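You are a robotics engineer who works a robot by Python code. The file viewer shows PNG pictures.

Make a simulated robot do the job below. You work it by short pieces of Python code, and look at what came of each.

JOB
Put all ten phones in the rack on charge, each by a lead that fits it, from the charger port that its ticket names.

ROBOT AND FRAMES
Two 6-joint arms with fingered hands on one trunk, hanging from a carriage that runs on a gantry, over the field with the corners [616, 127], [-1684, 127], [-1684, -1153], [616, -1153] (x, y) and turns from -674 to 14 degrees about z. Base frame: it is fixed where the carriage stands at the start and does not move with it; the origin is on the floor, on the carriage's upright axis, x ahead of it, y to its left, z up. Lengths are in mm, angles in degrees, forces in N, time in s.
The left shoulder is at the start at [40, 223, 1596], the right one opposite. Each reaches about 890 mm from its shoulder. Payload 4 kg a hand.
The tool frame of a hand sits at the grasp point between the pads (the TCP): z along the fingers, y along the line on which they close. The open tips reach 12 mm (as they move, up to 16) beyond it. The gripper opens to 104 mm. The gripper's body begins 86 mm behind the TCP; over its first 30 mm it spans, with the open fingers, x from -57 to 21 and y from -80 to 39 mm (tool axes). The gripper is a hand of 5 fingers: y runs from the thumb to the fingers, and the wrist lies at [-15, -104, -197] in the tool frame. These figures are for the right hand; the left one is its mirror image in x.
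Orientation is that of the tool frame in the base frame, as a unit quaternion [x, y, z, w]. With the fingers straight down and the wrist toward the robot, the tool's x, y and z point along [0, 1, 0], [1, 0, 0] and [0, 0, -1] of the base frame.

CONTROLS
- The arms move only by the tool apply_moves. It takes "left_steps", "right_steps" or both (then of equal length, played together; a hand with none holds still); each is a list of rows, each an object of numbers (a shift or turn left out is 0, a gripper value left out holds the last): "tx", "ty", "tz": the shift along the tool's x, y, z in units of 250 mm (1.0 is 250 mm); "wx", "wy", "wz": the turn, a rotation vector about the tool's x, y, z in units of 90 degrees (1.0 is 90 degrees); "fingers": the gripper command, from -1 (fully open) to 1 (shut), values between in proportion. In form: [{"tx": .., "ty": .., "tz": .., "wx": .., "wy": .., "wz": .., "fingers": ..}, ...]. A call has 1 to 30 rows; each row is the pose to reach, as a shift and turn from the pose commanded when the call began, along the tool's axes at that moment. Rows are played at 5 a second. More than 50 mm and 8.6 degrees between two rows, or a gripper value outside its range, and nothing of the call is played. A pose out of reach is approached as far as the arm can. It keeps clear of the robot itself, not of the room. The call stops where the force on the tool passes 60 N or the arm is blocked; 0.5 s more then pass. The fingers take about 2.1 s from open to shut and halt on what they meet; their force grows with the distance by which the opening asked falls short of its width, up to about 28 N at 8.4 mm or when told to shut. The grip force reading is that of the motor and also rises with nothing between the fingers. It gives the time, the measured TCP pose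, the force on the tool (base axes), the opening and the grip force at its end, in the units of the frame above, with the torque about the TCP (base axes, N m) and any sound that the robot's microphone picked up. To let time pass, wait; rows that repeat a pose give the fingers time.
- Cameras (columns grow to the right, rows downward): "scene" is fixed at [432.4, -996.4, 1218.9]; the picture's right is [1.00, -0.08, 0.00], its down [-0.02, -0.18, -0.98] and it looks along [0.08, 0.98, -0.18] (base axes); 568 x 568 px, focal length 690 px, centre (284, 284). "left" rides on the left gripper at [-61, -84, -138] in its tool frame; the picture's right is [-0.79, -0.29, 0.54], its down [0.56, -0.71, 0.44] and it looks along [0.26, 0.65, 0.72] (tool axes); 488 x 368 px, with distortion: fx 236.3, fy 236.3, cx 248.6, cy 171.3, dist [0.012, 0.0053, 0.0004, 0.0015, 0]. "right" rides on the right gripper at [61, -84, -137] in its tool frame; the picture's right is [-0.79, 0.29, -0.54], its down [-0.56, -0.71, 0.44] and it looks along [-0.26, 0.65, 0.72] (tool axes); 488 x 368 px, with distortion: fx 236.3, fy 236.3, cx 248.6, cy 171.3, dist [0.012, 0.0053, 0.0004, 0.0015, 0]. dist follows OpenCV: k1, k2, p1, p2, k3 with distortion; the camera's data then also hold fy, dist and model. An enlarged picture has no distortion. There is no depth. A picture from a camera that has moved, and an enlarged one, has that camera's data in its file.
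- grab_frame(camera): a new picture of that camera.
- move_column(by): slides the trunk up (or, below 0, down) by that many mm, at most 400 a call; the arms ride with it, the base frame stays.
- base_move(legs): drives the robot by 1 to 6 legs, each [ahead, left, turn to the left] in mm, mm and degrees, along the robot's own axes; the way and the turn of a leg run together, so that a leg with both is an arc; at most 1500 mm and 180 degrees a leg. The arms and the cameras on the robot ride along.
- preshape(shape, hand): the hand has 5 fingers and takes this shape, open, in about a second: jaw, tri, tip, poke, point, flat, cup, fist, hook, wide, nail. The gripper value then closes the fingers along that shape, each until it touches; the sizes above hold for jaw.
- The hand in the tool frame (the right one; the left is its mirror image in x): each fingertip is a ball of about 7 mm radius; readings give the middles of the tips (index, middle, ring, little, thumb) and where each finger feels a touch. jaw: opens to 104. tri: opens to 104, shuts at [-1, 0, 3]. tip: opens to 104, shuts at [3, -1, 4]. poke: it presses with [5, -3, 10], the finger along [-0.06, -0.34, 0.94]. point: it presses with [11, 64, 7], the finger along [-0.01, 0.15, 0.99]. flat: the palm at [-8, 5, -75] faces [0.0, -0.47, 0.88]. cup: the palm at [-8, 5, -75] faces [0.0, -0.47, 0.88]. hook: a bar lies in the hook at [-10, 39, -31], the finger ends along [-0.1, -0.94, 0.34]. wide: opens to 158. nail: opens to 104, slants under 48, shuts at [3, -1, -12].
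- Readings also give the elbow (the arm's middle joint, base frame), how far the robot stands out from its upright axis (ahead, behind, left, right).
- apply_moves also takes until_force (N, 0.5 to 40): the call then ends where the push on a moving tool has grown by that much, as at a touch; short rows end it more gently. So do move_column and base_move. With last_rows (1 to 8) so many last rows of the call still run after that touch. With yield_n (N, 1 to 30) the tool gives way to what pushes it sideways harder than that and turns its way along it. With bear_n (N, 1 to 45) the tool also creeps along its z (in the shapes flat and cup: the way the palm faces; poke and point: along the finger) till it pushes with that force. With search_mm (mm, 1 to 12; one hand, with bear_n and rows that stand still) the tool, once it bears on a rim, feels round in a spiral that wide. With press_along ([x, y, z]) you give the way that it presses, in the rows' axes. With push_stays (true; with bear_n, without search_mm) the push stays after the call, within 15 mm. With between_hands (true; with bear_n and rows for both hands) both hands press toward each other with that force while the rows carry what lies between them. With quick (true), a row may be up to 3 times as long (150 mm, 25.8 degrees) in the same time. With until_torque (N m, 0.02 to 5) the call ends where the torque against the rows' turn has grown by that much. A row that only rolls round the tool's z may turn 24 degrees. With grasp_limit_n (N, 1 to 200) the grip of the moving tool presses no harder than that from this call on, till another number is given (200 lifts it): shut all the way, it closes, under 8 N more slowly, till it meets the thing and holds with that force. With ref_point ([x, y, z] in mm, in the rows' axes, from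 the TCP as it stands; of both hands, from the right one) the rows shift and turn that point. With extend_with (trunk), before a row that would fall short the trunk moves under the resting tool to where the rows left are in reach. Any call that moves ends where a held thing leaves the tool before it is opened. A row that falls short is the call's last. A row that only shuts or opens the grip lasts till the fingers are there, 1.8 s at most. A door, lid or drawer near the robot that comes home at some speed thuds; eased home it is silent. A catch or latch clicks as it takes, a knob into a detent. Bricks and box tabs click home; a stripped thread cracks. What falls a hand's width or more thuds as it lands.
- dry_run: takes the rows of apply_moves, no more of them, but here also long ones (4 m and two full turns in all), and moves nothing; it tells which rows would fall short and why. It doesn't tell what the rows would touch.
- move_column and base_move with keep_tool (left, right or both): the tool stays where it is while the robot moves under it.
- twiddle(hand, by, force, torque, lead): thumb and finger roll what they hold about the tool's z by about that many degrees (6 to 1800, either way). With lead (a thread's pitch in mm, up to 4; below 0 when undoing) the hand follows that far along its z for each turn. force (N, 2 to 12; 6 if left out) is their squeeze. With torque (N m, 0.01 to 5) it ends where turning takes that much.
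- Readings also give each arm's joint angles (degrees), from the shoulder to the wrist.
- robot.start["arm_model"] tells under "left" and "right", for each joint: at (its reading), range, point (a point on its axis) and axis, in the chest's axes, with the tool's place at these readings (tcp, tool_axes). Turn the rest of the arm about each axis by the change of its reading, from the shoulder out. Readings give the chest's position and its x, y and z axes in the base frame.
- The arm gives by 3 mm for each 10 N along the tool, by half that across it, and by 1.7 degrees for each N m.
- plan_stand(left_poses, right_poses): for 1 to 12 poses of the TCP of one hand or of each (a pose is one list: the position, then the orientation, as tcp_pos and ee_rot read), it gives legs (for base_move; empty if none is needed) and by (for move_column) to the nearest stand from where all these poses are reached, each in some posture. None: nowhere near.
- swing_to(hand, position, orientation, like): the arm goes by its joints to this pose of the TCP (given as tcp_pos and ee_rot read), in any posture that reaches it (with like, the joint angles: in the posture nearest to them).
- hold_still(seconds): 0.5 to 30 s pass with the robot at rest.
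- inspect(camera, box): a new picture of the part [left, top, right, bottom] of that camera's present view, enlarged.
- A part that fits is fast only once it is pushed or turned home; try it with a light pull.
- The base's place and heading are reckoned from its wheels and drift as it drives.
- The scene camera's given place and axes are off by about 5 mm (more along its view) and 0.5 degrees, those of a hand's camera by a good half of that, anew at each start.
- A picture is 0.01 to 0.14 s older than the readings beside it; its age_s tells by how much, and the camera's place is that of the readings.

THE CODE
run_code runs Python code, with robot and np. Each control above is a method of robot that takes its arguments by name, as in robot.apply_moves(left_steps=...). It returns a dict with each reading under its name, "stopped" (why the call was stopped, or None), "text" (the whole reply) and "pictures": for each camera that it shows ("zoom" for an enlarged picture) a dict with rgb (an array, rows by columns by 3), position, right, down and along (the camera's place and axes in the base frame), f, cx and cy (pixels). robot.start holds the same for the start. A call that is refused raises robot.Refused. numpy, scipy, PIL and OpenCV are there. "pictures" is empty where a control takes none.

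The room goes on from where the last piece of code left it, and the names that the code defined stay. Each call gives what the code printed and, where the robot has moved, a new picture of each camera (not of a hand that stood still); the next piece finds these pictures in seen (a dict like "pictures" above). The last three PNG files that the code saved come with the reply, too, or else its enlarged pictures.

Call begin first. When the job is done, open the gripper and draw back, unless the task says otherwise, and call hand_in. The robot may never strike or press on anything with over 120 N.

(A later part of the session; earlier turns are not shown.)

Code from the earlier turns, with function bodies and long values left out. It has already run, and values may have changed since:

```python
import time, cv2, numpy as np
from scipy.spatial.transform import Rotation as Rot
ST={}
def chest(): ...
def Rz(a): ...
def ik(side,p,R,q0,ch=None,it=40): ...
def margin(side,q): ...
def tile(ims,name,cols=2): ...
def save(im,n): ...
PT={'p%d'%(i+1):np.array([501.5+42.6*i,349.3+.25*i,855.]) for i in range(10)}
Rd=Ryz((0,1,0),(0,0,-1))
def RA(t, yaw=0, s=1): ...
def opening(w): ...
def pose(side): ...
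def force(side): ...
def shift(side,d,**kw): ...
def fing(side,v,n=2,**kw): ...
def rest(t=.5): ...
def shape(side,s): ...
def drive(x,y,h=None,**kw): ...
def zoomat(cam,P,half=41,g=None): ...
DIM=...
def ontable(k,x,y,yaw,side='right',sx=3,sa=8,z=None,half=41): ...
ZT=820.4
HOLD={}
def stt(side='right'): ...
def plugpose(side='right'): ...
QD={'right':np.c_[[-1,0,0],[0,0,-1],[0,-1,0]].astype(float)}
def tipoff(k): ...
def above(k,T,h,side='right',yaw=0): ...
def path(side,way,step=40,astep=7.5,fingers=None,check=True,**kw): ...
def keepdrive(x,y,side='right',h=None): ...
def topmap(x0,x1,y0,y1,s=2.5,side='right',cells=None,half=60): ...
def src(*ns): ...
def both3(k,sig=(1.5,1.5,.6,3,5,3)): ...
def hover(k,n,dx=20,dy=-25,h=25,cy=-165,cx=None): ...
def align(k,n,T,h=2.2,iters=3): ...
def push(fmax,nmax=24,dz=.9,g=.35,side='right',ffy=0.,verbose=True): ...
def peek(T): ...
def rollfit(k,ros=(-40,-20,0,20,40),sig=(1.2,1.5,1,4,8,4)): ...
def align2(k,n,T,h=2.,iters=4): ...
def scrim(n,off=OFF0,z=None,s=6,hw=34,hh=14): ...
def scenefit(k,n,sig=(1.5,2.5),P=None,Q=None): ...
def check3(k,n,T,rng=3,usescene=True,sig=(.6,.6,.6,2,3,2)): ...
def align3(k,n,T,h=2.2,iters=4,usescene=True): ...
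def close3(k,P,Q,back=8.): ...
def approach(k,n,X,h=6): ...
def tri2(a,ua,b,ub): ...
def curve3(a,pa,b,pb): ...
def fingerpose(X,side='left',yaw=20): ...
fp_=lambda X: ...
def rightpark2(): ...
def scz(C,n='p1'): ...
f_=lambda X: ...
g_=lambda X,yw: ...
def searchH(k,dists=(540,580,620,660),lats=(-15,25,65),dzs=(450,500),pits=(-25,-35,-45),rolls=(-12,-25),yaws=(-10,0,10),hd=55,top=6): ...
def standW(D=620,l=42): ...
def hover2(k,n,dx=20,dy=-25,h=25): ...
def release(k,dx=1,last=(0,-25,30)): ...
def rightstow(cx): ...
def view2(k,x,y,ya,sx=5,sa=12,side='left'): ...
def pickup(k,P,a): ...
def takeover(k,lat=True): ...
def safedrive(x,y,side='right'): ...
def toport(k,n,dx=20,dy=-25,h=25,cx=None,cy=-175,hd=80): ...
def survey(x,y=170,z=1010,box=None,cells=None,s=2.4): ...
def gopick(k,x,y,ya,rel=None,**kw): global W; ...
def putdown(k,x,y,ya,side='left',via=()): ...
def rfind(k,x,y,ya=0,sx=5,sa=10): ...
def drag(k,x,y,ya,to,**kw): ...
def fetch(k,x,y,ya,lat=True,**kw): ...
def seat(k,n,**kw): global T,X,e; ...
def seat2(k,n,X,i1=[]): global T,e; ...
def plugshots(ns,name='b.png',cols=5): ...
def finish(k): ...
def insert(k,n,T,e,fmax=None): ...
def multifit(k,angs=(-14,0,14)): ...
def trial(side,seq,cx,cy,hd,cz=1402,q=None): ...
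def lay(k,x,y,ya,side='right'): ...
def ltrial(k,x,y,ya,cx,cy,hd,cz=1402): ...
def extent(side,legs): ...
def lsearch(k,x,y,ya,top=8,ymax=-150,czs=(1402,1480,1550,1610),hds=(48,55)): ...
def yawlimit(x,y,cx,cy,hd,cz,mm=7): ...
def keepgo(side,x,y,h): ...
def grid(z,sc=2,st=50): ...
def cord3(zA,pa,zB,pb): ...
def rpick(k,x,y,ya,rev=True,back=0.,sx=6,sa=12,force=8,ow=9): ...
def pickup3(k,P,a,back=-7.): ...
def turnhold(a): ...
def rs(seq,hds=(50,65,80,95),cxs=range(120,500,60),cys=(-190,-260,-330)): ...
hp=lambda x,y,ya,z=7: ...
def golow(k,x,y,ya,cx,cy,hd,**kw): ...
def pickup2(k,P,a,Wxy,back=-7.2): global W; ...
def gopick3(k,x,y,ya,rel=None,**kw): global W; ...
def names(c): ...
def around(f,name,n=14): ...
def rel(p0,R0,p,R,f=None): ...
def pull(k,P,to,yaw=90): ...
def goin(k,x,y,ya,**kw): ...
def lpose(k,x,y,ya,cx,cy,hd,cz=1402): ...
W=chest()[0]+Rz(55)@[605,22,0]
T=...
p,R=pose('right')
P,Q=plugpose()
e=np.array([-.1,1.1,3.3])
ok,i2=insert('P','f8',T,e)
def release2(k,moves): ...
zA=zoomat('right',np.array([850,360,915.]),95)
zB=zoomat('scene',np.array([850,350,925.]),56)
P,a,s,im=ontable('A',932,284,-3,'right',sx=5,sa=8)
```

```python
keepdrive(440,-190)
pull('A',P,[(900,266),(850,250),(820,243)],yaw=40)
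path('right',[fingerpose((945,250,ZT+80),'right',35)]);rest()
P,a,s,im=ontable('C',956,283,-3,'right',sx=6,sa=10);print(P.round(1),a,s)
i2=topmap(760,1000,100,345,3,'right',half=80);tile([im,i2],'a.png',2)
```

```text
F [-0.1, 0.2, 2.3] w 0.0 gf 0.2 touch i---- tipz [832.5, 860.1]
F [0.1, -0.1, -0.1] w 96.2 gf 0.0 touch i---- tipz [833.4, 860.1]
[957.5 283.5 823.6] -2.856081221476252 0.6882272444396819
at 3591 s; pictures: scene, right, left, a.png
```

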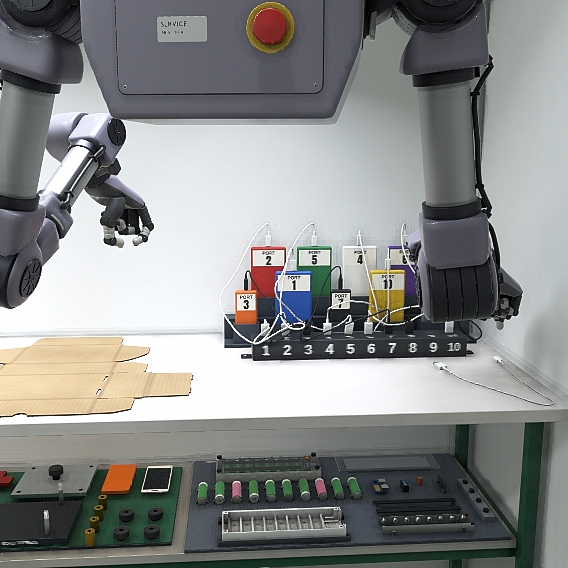

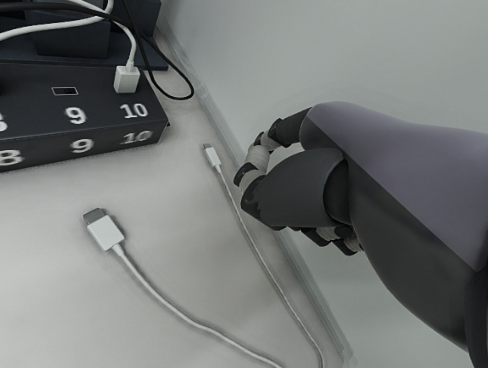

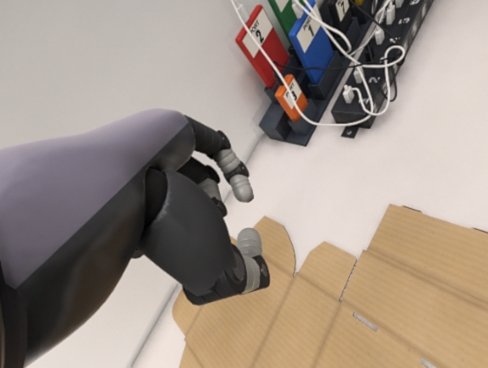

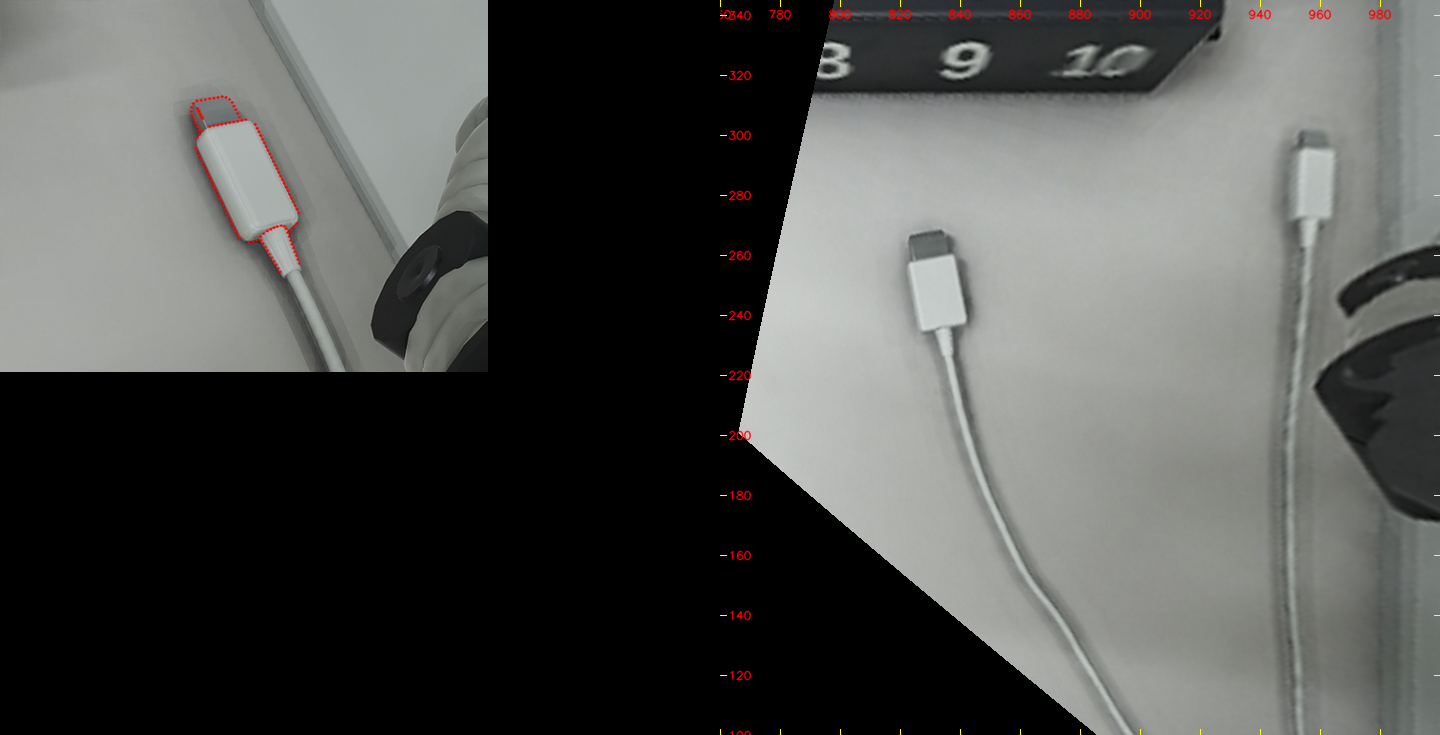

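```python
pull('C',P,[(930,272),(875,258)],yaw=30)
path('right',[fp_((880,200,930))])
path('right',[(np.array([840,130,1000.]),Rd)]);rest()
i2=topmap(620,980,0,345,2.4,'right',half=70);save(i2,'a.png')
```

```text
F [-1.2, -0.5, 1.9] w 0.1 gf 0.0 touch i---- tipz [832.5, 860.0]
F [1.3, 0.6, 2.8] w 0.1 gf 0.1 touch i---- tipz [831.8, 859.2]
at 3606 s; pictures: scene, right, a.png
```

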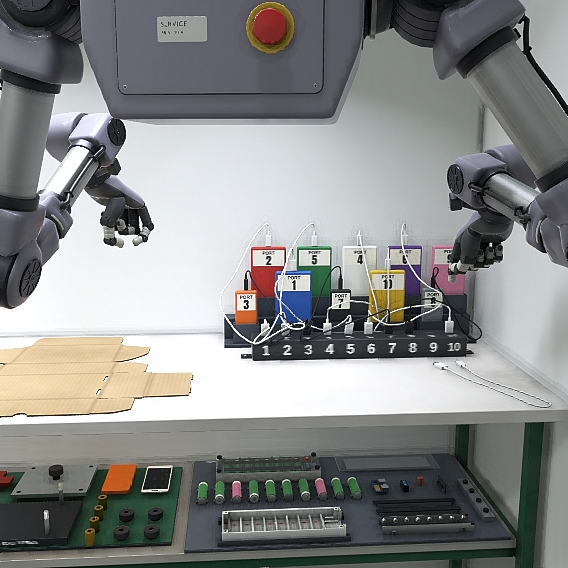

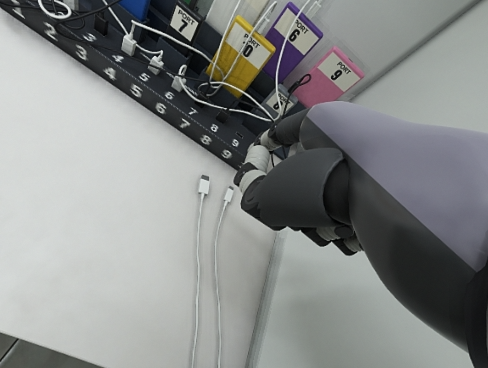

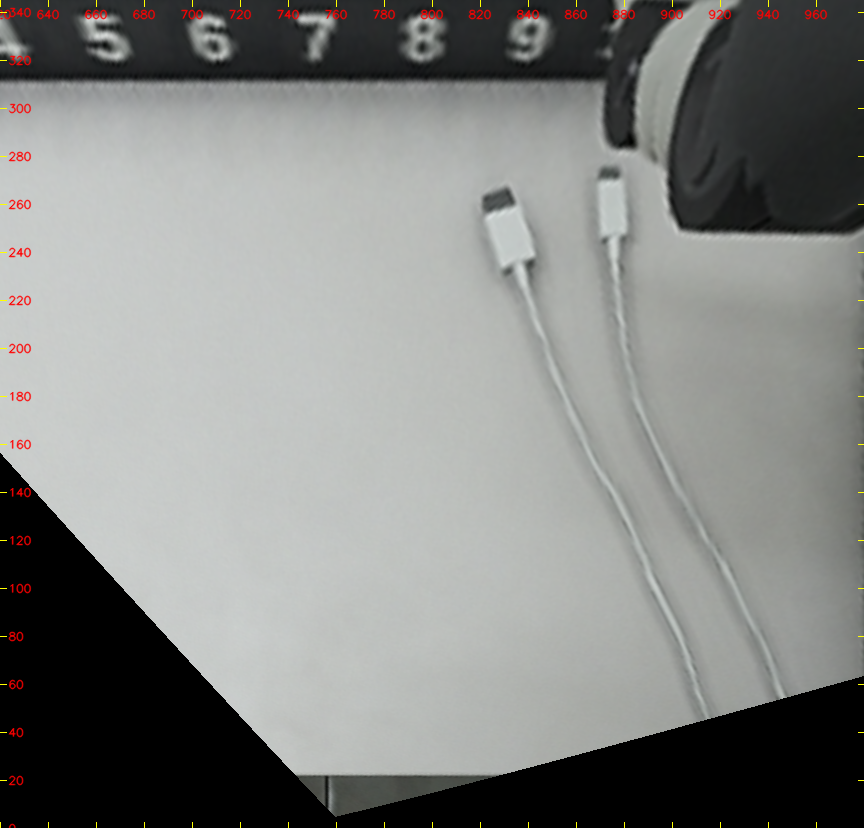

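```python
path('right',[(np.array([850,150,950.]),Rd)])
drive(390,-185,80)
i1=drag('A',832,247,17,[(760,235),(690,222)])
i2=drag('C',875,257,3,[(810,245),(745,232)])
shift('right',[0,0,30]);path('right',[(np.array([760,120,960.]),Rd),(np.array([795,130,1000.]),Rd)]);rest()
i2=topmap(600,960,0,345,2.4,'right',half=70);save(i2,'a.png')
```

```text
A [832.9 244.6 824.4] 17.4 0.79
F [0.7, -0.1, 0.7] w 96.1 gf 0.2 touch None tipz [836.2, 862.1]
F [0.9, -0.3, 1.9] w 0.1 gf 0.0 touch i---- tipz [832.3, 859.4]
Traceback (most recent call last):
  File "code368", line 4, in <module>
    i2=drag('C',875,257,3,[(810,245),(745,232)])
  File "code219", line 7, in drag
    P,a,s,im=rfind(k,x,y,ya,**kw)
             ~~~~~^^^^^^^^^^^^^^^
  File "code219", line 5, in rfind
    path('right',w);rest();P,a,s,im=ontable(k,x,y,ya,'right',sx=sx,sa=sa);print(k,P.round(1),round(a,1),round(s,2));return P,a,s,im
    ~~~~^^^^^^^^^^^
  File "code61", line 7, in path
    return _path2(side,way,step,astep,fingers,check,**kw)
RuntimeError: path check {'q': array([ -5.,  39.,   0.,  95.,  44., -52.,  -9.]), 'margin': 28, 'err': np.float64(0.1), 'jump': 9, 'maxx': 946, 'maxy': 112, 'minz': 1049}
at 3622 s; pictures: scene, right, left, 4610_zoom.png
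```

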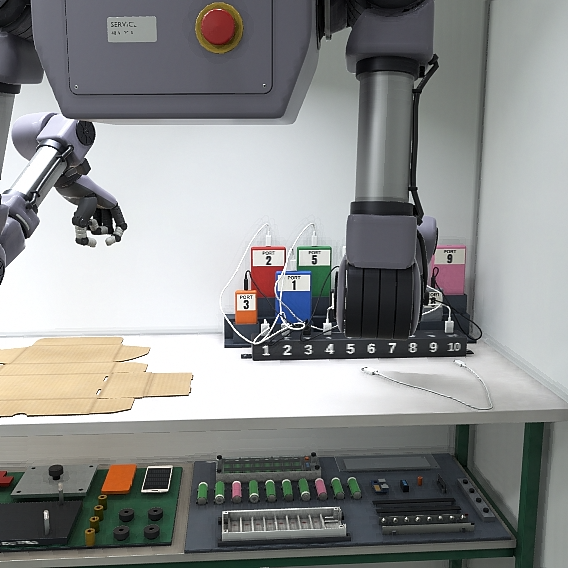

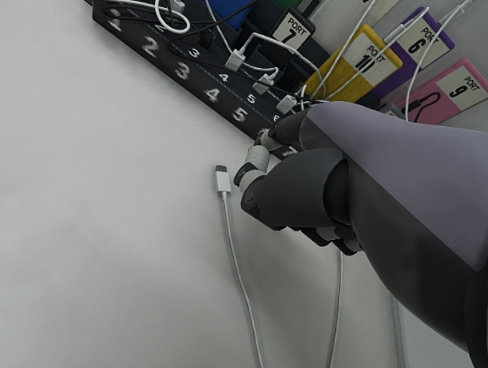

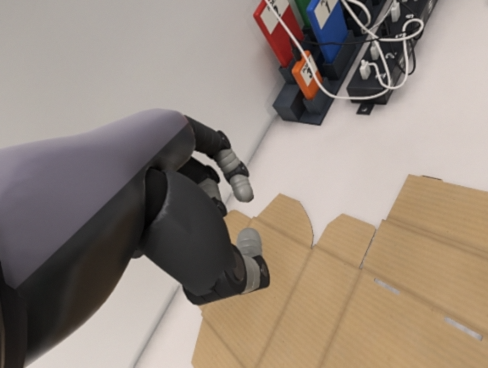

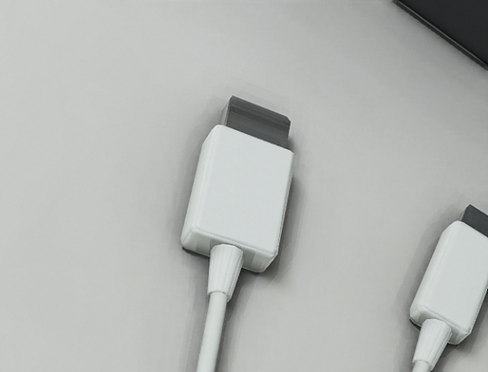

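```python
shift('right',[0,0,25])
path('right',[fp_((895,235,ZT+75))]);rest()
P,a,s,im=ontable('C',875,257,3,'right',sx=8,sa=15);print(P.round(1),a,s);assert s>.5
pull('C',P,[(810,245),(742,232)])
shift('right',[0,0,30]);path('right',[(np.array([760,120,960.]),Rd),(np.array([795,130,1000.]),Rd)]);rest()
i2=topmap(600,960,0,345,2.4,'right',half=70);save(i2,'a.png')
```

```text
[875.3 261.3 823.7] 11.523565573882792 0.7567050432295384
F [0.0, 0.1, 1.6] w 0.1 gf 0.0 touch i---- tipz [832.9, 859.9]
F [0.1, 0.1, -0.3] w 0.1 gf 0.0 touch None tipz [831.0, 859.3]
at 3639 s; pictures: scene, right, a.png
```

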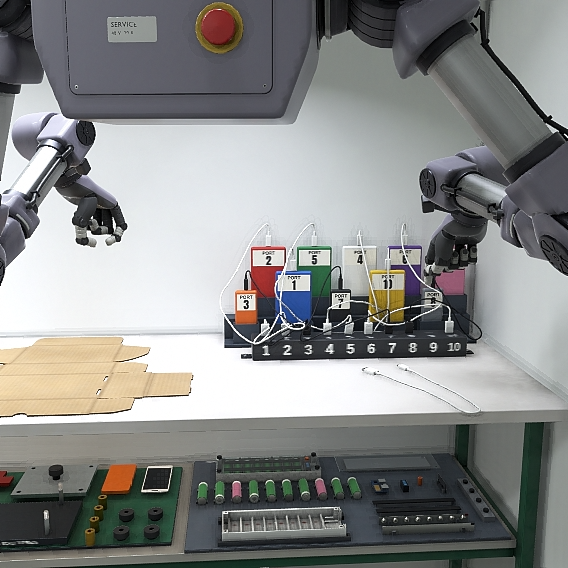

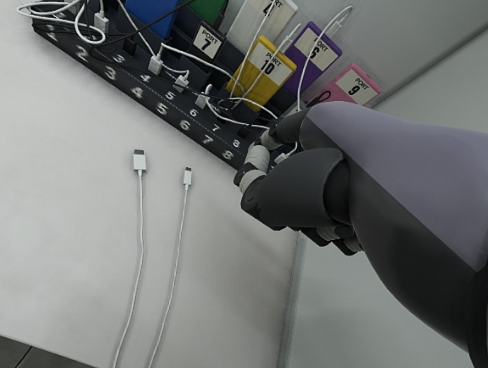

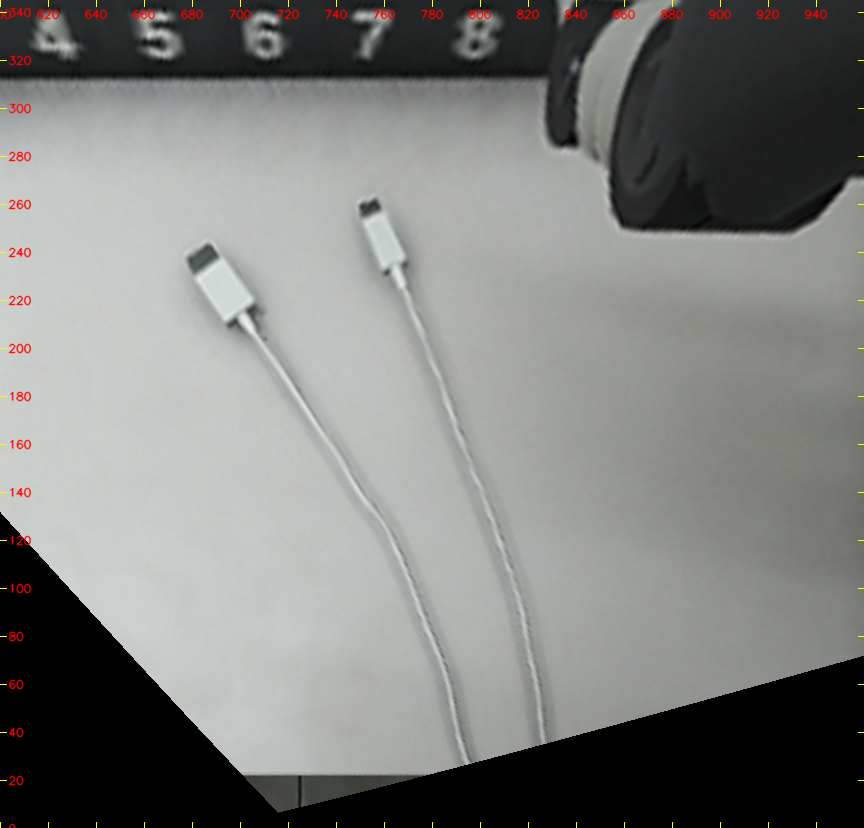

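```python
path('right',[(np.array([770,140,950.]),Rd)])
drive(340,-185,80)
i1=drag('A',693,224,33,[(640,222)])
i2=drag('C',760,244,22,[(708,234)])
shift('right',[0,0,30]);path('right',[(np.array([730,120,960.]),Rd),(np.array([745,130,1000.]),Rd)]);rest()
i2=topmap(560,920,0,345,2.4,'right',half=70);save(i2,'a.png')
```

```text
A [693.8 222.4 824.5] 35.0 0.71
F [-0.4, 0.3, 0.8] w 0.0 gf 0.1 touch i---- tipz [834.0, 861.1]
F [0.8, 0.8, 3.2] w 0.0 gf 0.0 touch i---- tipz [834.0, 861.1]
C [760.2 244.3 823.7] 23.5 0.76
F [0.0, -0.1, 2.3] w 0.0 gf 0.2 touch i---- tipz [833.4, 859.9]
F [1.1, -0.3, 2.6] w 0.0 gf 0.0 touch i---- tipz [832.7, 859.0]
at 3667 s; pictures: scene, right, left, a.png
```

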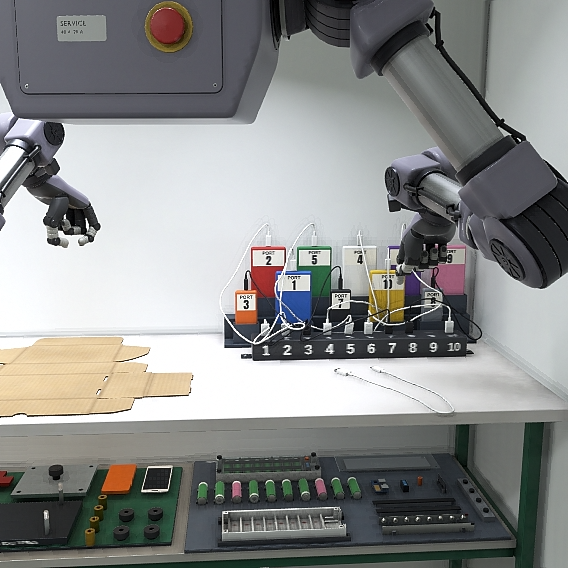

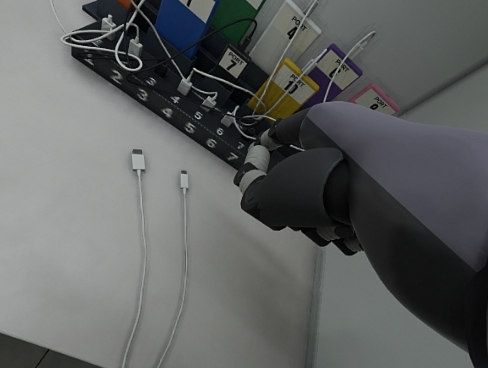

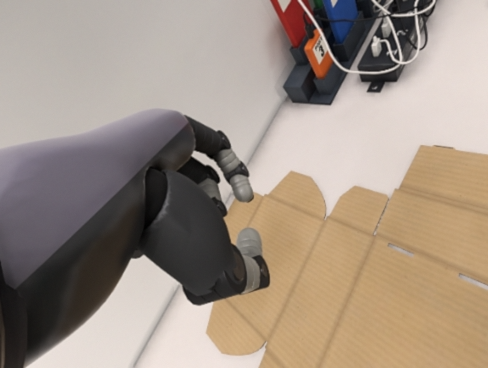

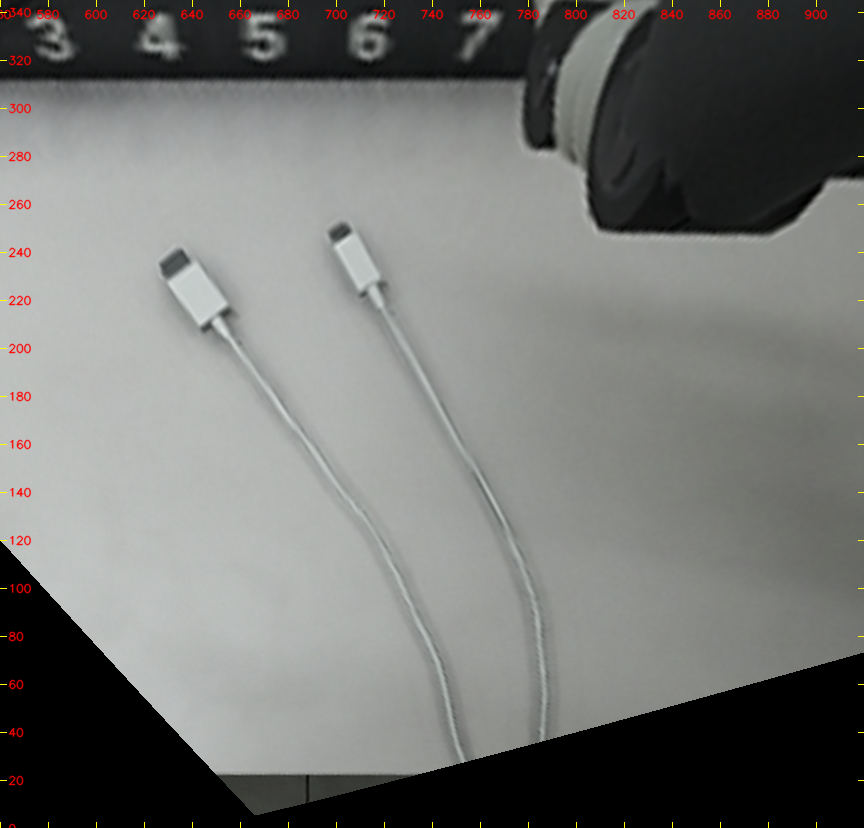

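```python
P,a,s,i0=gopick3('C',709,235,29,rel=(612,166));save(i0,'a.png');print(W)
```

```text
every row is in reach
C [707.7 235.3 823.6] 29.9 0.73
[824.39 149.21 944.  ]
at 3680 s; pictures: scene, right, left, a.png
```

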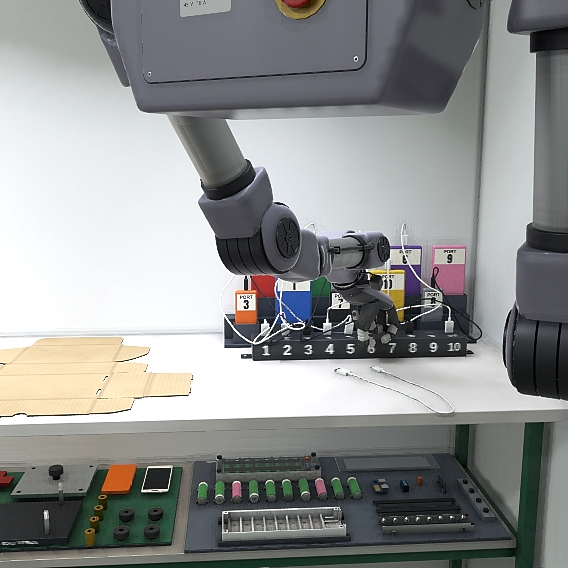

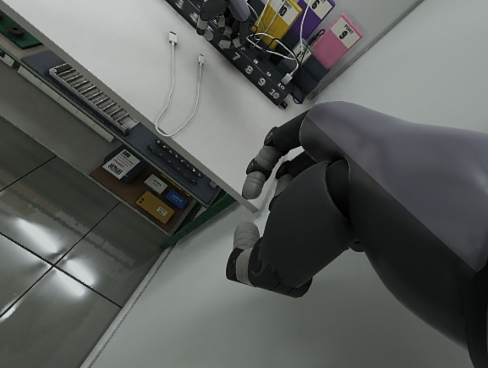

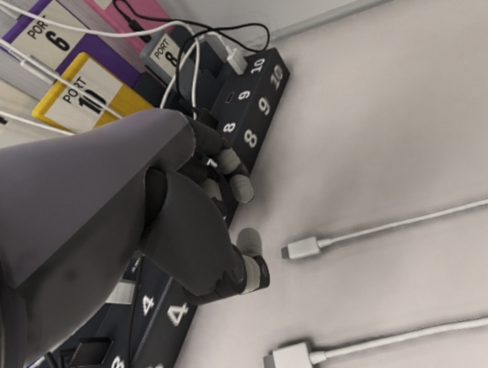

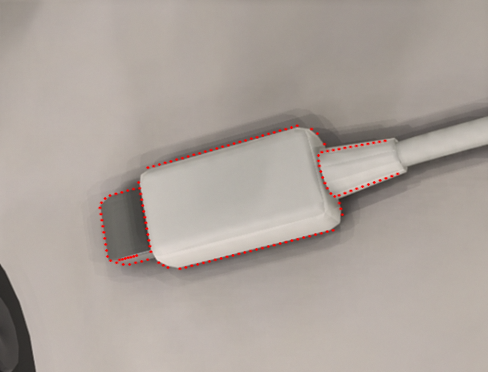

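```python
s,i1=pickup3('C',P,a,back=-6.8)
ims=takeover('C',True);tile([i1]+ims,'a.png',2)
```

```text
F [0.7, -0.3, 0.4] w 21.4 gf 0.1 touch ----t tipz [827.8, 827.5]
F [-1.0, -1.8, 6.5] w 8.6 gf 4.8 touch i---t tipz [827.1, 828.7]
F [0.7, 0.2, -0.3] w 6.5 gf 9.0 touch i---t tipz [842.6, 842.1]
F [0.8, -0.6, -0.4] w 5.9 gf 8.6 touch i---t tipz [946.2, 937.4]
fit 0.42 moved [-0.72  1.61 -1.38 -0.64  0.43 -1.28] sd [0.3 0.3 0.5 0.5 1.1 0.3] tips in plug [11.2  4.7  4.8] [-11.5   6.5   5.5]
R 0.53 [-0.73  1.83 -0.2   3.11 -1.76  2.62] rtips [[40.4, -25.7, 16.4], [35.5, -26.8, -15.7]]
R 0.75 [-0.68 -0.21  0.65 -0.68 -1.78  0.13] rtips [[4.0, -8.7, 14.8], [-1.0, -7.9, -17.3]]
F [-0.7, -0.6, 0.4] w 1.4 gf 13.0 touch i---t tipz [947.9, 936.2]
[[-0.3, -8.0, 5.8], [0.5, -8.3, -9.4]]
L 0.57 [ 1.91 -1.95 -0.02 -1.16 -1.94  1.2 ] R 0.66 [-1.4   0.42  0.4   0.39 -1.53 -1.86] rtips [[0.1, -6.5, 6.7], [0.0, -6.6, -8.4]]
at 3705 s; pictures: scene, right, left, a.png
```

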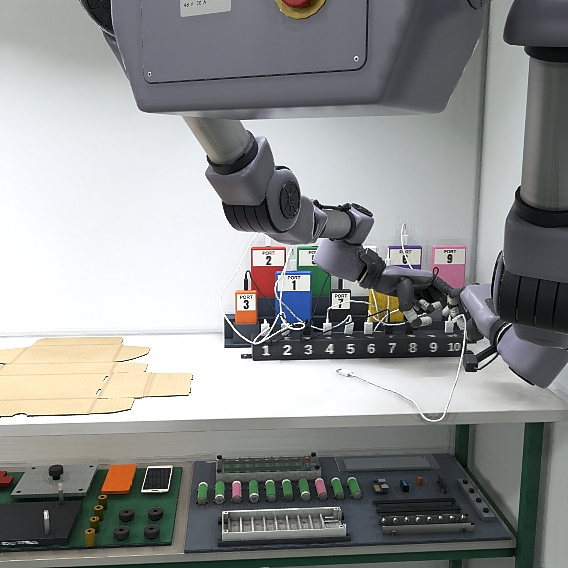

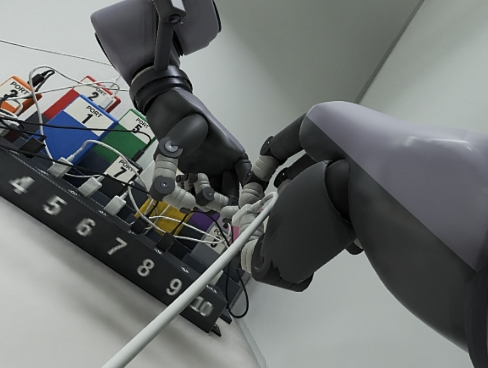

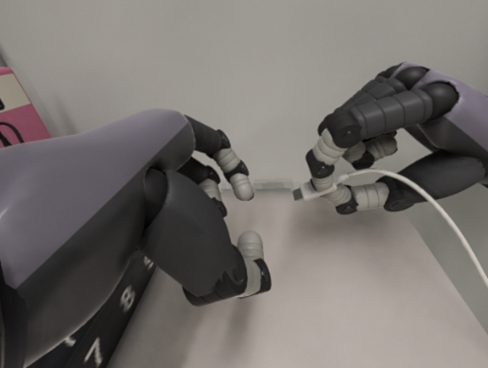

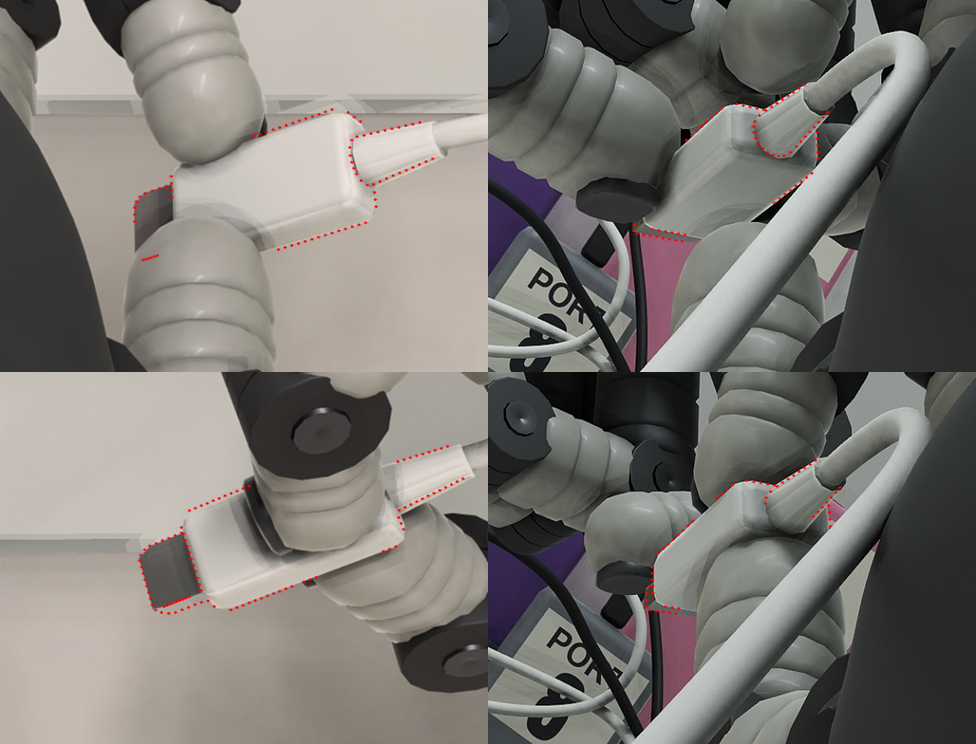

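```python
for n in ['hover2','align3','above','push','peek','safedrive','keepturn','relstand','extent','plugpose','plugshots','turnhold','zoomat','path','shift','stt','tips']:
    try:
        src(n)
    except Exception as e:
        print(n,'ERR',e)
print({k:np.round(v,1) for k,v in PT.items()})
a=robot.grab_frame(camera='scene')['pictures']['scene'];b=robot.grab_frame(camera='right')['pictures']['right']
from PIL import Image
Image.fromarray(a['rgb']).resize((1136,1136),Image.LANCZOS).save('sc.png');Image.fromarray(b['rgb']).resize((976,736),Image.LANCZOS).save('rh.png')
stt('right');stt('left');print(chest())
```

```text
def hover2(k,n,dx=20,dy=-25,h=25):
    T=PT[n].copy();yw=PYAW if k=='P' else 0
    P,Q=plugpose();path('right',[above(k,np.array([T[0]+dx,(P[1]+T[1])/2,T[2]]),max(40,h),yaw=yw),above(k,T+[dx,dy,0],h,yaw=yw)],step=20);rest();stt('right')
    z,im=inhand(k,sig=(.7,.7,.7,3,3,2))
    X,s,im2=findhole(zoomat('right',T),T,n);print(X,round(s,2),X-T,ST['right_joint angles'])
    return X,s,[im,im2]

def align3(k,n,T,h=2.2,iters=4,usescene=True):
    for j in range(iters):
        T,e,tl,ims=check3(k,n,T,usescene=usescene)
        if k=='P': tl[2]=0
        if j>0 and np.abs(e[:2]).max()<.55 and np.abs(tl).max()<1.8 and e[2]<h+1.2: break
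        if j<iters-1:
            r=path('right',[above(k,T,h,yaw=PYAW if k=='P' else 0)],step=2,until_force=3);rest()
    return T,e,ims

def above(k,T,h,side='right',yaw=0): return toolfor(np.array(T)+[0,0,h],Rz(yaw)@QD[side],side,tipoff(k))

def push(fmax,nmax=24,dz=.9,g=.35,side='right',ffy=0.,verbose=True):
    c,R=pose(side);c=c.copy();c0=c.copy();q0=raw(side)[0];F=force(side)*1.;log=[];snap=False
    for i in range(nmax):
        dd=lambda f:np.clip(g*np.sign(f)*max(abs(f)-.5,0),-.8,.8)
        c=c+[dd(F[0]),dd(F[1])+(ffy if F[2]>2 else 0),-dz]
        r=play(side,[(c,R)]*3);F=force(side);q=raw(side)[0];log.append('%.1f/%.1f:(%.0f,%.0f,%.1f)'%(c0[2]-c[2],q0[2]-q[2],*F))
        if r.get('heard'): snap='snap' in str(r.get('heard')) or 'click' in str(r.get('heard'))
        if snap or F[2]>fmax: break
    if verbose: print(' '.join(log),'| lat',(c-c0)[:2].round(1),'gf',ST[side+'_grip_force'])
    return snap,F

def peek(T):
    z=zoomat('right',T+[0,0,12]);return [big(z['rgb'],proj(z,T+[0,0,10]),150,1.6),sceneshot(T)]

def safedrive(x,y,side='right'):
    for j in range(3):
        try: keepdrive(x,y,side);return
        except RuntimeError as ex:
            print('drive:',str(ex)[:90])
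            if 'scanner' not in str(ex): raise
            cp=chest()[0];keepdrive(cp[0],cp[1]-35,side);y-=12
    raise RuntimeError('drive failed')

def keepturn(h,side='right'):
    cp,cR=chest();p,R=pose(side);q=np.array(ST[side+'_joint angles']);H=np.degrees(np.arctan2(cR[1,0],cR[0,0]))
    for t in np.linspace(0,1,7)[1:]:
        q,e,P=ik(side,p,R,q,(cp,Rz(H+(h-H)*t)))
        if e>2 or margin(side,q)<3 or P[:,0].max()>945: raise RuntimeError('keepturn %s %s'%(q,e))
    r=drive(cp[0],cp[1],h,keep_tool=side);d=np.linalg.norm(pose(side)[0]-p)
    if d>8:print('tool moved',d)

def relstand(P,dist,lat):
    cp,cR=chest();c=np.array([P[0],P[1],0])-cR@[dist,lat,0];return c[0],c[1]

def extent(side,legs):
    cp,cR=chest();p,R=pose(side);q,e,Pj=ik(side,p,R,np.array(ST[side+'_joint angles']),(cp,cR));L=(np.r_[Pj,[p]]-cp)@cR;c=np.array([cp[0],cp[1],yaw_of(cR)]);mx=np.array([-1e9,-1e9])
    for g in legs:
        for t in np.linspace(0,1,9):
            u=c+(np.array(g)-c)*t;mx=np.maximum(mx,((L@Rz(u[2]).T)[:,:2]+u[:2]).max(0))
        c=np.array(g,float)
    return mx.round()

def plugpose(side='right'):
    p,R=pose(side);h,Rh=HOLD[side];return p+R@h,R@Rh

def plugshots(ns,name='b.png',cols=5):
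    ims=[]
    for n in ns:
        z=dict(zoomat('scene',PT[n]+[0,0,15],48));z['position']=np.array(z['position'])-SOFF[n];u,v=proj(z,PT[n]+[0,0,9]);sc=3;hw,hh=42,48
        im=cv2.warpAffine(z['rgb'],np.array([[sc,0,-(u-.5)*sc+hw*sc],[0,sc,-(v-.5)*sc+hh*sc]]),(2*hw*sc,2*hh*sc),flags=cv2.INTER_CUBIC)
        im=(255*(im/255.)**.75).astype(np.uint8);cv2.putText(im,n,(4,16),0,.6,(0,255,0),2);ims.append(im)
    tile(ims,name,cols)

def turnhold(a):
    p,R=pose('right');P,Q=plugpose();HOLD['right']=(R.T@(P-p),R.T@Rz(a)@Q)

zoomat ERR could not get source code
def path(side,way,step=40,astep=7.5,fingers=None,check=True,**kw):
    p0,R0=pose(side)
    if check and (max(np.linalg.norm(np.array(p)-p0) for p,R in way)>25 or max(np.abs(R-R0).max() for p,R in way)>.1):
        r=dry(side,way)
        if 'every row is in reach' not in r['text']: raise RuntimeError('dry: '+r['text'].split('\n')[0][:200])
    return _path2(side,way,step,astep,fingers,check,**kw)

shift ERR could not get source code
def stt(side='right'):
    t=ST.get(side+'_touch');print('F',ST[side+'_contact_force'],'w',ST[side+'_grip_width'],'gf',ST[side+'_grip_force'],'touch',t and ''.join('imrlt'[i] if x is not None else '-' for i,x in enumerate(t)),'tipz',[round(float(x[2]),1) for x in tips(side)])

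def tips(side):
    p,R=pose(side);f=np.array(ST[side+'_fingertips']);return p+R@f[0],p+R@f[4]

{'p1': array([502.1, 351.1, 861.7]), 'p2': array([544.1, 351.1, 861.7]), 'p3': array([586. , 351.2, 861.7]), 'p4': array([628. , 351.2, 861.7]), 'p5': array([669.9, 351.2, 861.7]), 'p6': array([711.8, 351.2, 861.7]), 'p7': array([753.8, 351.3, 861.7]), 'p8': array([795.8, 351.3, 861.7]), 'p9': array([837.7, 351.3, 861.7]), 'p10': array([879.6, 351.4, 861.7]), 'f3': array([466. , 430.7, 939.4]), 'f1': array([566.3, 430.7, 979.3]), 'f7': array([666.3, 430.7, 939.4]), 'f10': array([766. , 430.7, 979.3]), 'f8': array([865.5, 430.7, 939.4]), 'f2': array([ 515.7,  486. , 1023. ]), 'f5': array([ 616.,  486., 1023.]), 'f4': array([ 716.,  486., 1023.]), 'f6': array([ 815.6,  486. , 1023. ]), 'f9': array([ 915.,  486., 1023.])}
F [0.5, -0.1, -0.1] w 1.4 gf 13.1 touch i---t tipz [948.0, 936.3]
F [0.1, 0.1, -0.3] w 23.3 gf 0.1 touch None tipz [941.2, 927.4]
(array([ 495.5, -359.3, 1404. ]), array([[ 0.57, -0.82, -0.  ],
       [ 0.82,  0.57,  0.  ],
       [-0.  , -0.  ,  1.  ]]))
at 3705 s; pictures: sc.png, rh.png
```

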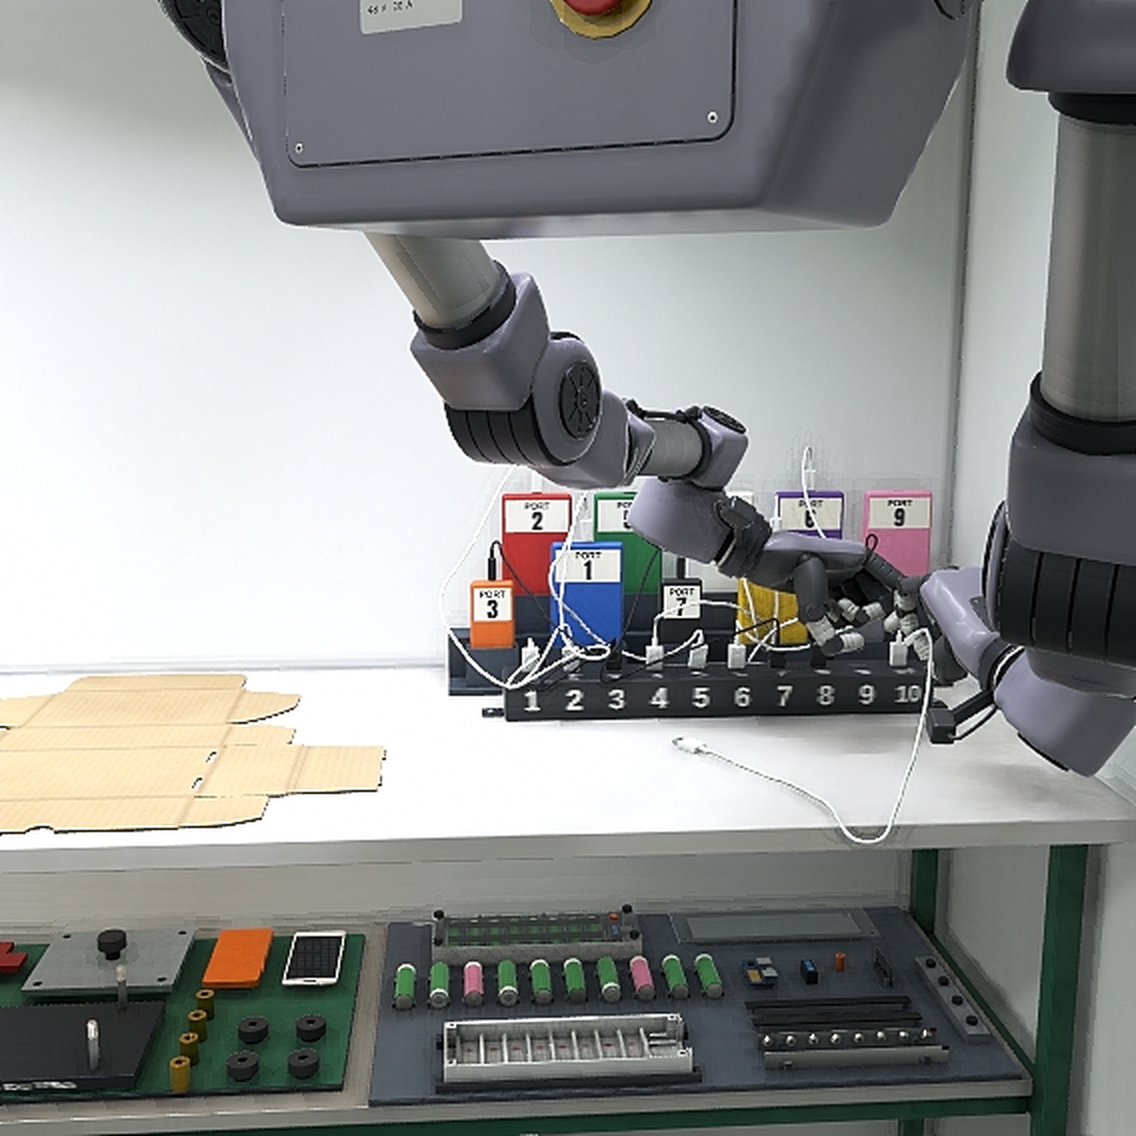

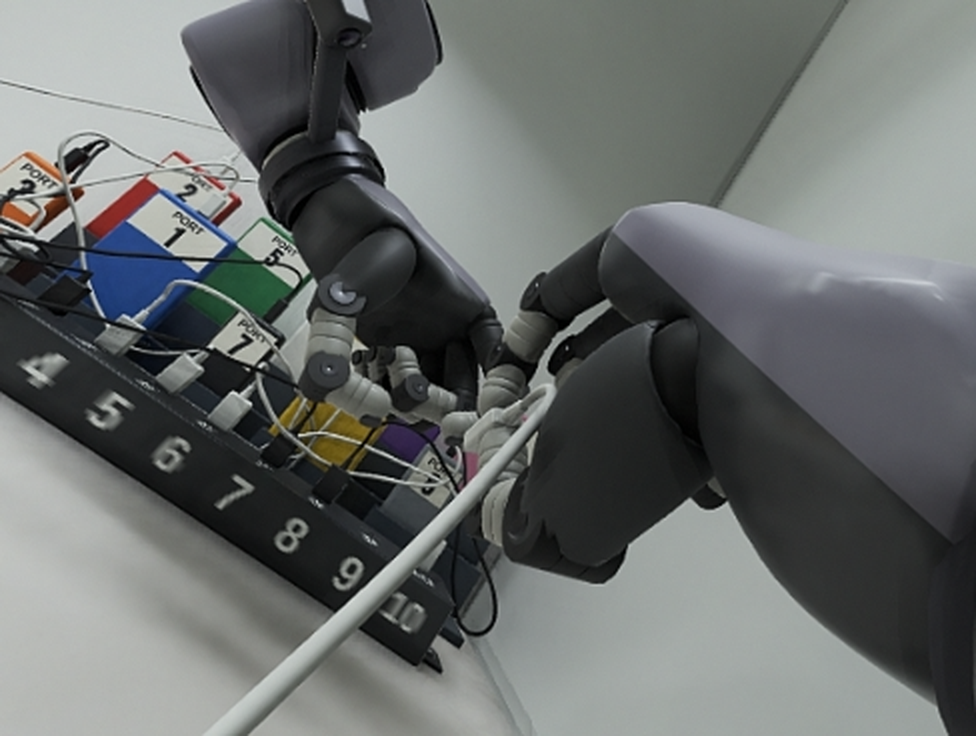

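```python
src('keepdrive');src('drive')
print('QD',QD['right'].round(2),'tipoff',tipoff('C'),'HOLD',HOLD['right'][0].round(1),HOLD['right'][1].round(2))
p,R=above('C',PT['f9'],25);print(p.round(),R.round(2))
q0=np.array([0,0,0,0,0,0.])
print(ST['right_joint angles'])
# remember a typical posture for the insert pose
cands=[]
for hd in (70,80,88):
  for cx in (500,530,565,590):
    for cy in (-160,-200,-240):
        cp=np.array([cx,cy,1404.]);best=None
        for seed in (np.array(ST['right_joint angles']),):
            q=seed.copy();p0,R0=pose('right');cp0,cR0=chest()
            for t in np.linspace(0,1,15)[1:]:
                Rt=R0@Rot.from_rotvec(Rot.from_matrix(R0.T@R).as_rotvec()*t).as_matrix()
                q,e,P=ik('right',p0+(p-p0)*t,Rt,q,(cp0+(cp-cp0)*t,Rz(55+(hd-55)*t)))
            print(hd,cx,cy,'e',round(float(e),1),'m',round(float(margin('right',q)),1),q.round(),'xs',P[:,0].round())
```

```text
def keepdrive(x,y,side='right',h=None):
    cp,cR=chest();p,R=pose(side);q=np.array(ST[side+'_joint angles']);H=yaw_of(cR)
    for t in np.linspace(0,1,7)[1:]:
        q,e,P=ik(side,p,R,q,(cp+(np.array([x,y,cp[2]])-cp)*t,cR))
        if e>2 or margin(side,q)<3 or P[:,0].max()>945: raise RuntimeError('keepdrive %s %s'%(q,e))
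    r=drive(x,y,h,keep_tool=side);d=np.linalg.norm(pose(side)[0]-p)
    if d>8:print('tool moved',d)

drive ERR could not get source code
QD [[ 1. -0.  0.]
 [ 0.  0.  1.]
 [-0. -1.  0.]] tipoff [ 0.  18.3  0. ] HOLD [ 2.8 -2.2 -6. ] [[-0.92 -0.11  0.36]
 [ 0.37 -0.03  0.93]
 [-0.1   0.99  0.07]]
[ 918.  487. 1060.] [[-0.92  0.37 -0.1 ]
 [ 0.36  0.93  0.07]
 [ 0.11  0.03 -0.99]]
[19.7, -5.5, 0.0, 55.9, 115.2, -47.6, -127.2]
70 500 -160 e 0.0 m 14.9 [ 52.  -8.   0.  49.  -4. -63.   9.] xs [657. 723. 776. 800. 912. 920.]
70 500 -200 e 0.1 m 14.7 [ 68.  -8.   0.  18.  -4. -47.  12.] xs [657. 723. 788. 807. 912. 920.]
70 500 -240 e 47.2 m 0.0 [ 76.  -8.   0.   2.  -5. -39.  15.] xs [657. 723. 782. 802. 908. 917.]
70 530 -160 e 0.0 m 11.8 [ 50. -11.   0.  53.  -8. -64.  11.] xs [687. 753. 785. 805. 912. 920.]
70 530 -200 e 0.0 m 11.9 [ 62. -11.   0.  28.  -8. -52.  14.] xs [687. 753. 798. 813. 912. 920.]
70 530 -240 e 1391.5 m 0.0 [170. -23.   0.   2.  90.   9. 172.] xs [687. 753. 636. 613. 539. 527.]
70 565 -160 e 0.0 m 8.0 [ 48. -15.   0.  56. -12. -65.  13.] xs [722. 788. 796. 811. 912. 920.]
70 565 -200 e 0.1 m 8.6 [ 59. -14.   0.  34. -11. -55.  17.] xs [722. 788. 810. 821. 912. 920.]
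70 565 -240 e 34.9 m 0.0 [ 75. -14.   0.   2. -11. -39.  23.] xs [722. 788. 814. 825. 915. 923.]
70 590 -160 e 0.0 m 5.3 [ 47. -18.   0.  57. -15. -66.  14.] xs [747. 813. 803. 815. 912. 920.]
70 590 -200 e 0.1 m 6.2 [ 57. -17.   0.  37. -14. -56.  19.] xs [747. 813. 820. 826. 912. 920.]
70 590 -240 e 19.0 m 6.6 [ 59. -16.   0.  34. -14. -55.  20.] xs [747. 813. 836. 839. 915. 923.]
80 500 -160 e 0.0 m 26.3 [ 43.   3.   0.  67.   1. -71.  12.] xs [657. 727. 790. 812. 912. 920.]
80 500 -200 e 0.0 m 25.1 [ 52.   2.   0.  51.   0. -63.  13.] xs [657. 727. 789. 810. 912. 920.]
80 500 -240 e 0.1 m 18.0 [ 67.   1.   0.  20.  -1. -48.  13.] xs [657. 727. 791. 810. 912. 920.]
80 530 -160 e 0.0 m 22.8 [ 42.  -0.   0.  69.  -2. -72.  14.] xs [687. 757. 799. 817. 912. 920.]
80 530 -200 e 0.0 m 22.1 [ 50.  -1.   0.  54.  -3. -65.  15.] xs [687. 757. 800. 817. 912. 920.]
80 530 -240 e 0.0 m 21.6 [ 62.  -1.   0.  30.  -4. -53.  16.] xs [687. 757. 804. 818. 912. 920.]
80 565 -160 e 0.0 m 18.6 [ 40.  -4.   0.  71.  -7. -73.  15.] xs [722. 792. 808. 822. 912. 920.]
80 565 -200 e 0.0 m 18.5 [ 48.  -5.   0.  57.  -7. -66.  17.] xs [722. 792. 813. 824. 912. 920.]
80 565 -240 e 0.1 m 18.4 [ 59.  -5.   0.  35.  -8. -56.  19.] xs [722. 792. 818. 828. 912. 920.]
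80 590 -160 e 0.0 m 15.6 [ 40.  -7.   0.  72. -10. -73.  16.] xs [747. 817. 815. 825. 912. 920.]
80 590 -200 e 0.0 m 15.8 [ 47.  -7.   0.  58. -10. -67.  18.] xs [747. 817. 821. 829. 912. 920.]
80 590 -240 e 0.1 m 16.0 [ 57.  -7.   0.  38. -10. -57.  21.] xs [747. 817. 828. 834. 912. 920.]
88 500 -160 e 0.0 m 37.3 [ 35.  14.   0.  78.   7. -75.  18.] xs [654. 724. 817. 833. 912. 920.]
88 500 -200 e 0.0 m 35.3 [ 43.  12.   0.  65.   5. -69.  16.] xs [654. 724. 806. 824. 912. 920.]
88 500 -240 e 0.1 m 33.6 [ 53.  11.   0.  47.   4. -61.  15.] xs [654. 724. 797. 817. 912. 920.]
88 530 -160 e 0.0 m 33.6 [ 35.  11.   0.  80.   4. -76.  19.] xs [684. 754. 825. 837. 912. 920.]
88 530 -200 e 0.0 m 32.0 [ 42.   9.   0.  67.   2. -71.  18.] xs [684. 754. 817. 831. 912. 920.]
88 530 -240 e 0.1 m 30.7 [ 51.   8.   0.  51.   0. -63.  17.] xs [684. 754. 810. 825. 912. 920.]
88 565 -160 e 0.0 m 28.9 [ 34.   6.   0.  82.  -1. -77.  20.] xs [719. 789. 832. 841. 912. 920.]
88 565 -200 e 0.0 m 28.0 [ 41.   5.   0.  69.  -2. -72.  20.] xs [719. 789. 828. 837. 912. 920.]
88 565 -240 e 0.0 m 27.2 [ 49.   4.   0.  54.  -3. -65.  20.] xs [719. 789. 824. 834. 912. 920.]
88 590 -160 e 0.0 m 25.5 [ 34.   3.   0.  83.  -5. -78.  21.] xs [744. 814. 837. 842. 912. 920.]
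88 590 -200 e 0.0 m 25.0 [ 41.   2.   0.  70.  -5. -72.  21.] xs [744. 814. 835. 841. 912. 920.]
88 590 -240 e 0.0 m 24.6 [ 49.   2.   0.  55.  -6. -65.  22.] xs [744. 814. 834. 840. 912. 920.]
at 3705 s; pictures: none, as the robot has not moved
```

```python
X,s,i1=toport('C','f9',dx=-15,dy=-25,h=28,cx=535,cy=-190)
a=robot.grab_frame(camera='scene')['pictures']['scene']
Image.fromarray(a['rgb']).resize((1136,1136),Image.LANCZOS).save('sc.png')
tile(i1,'a.png',2)
p,R=pose('right');print((p+np.array(ST['right_fingertips'])@R.T).round())
```

```text
F [0.5, 0.0, 0.3] w 1.6 gf 12.8 touch i---t tipz [1076.5, 1077.7]
fit 0.65 moved [ 0.14  0.02 -0.1  -0.22 -0.75 -0.43] sd [0.3 0.6 0.3 0.3 1.3 0.3] tips in plug [ 0.1 -6.6  6.8] [ 1.2 -7.7 -8.5]
[ 910.45  486.6  1023.  ] 0.41 [-4.55  0.6   0.  ] [42.2, -2.4, 0.0, 69.2, -5.0, -72.4, 15.1]
[[ 899.  469. 1077.]
 [ 916.  454. 1121.]
 [ 932.  446. 1126.]
 [ 946.  437. 1130.]
 [ 901.  454. 1078.]]
at 3730 s; pictures: scene, right, left, sc.png, a.png
```

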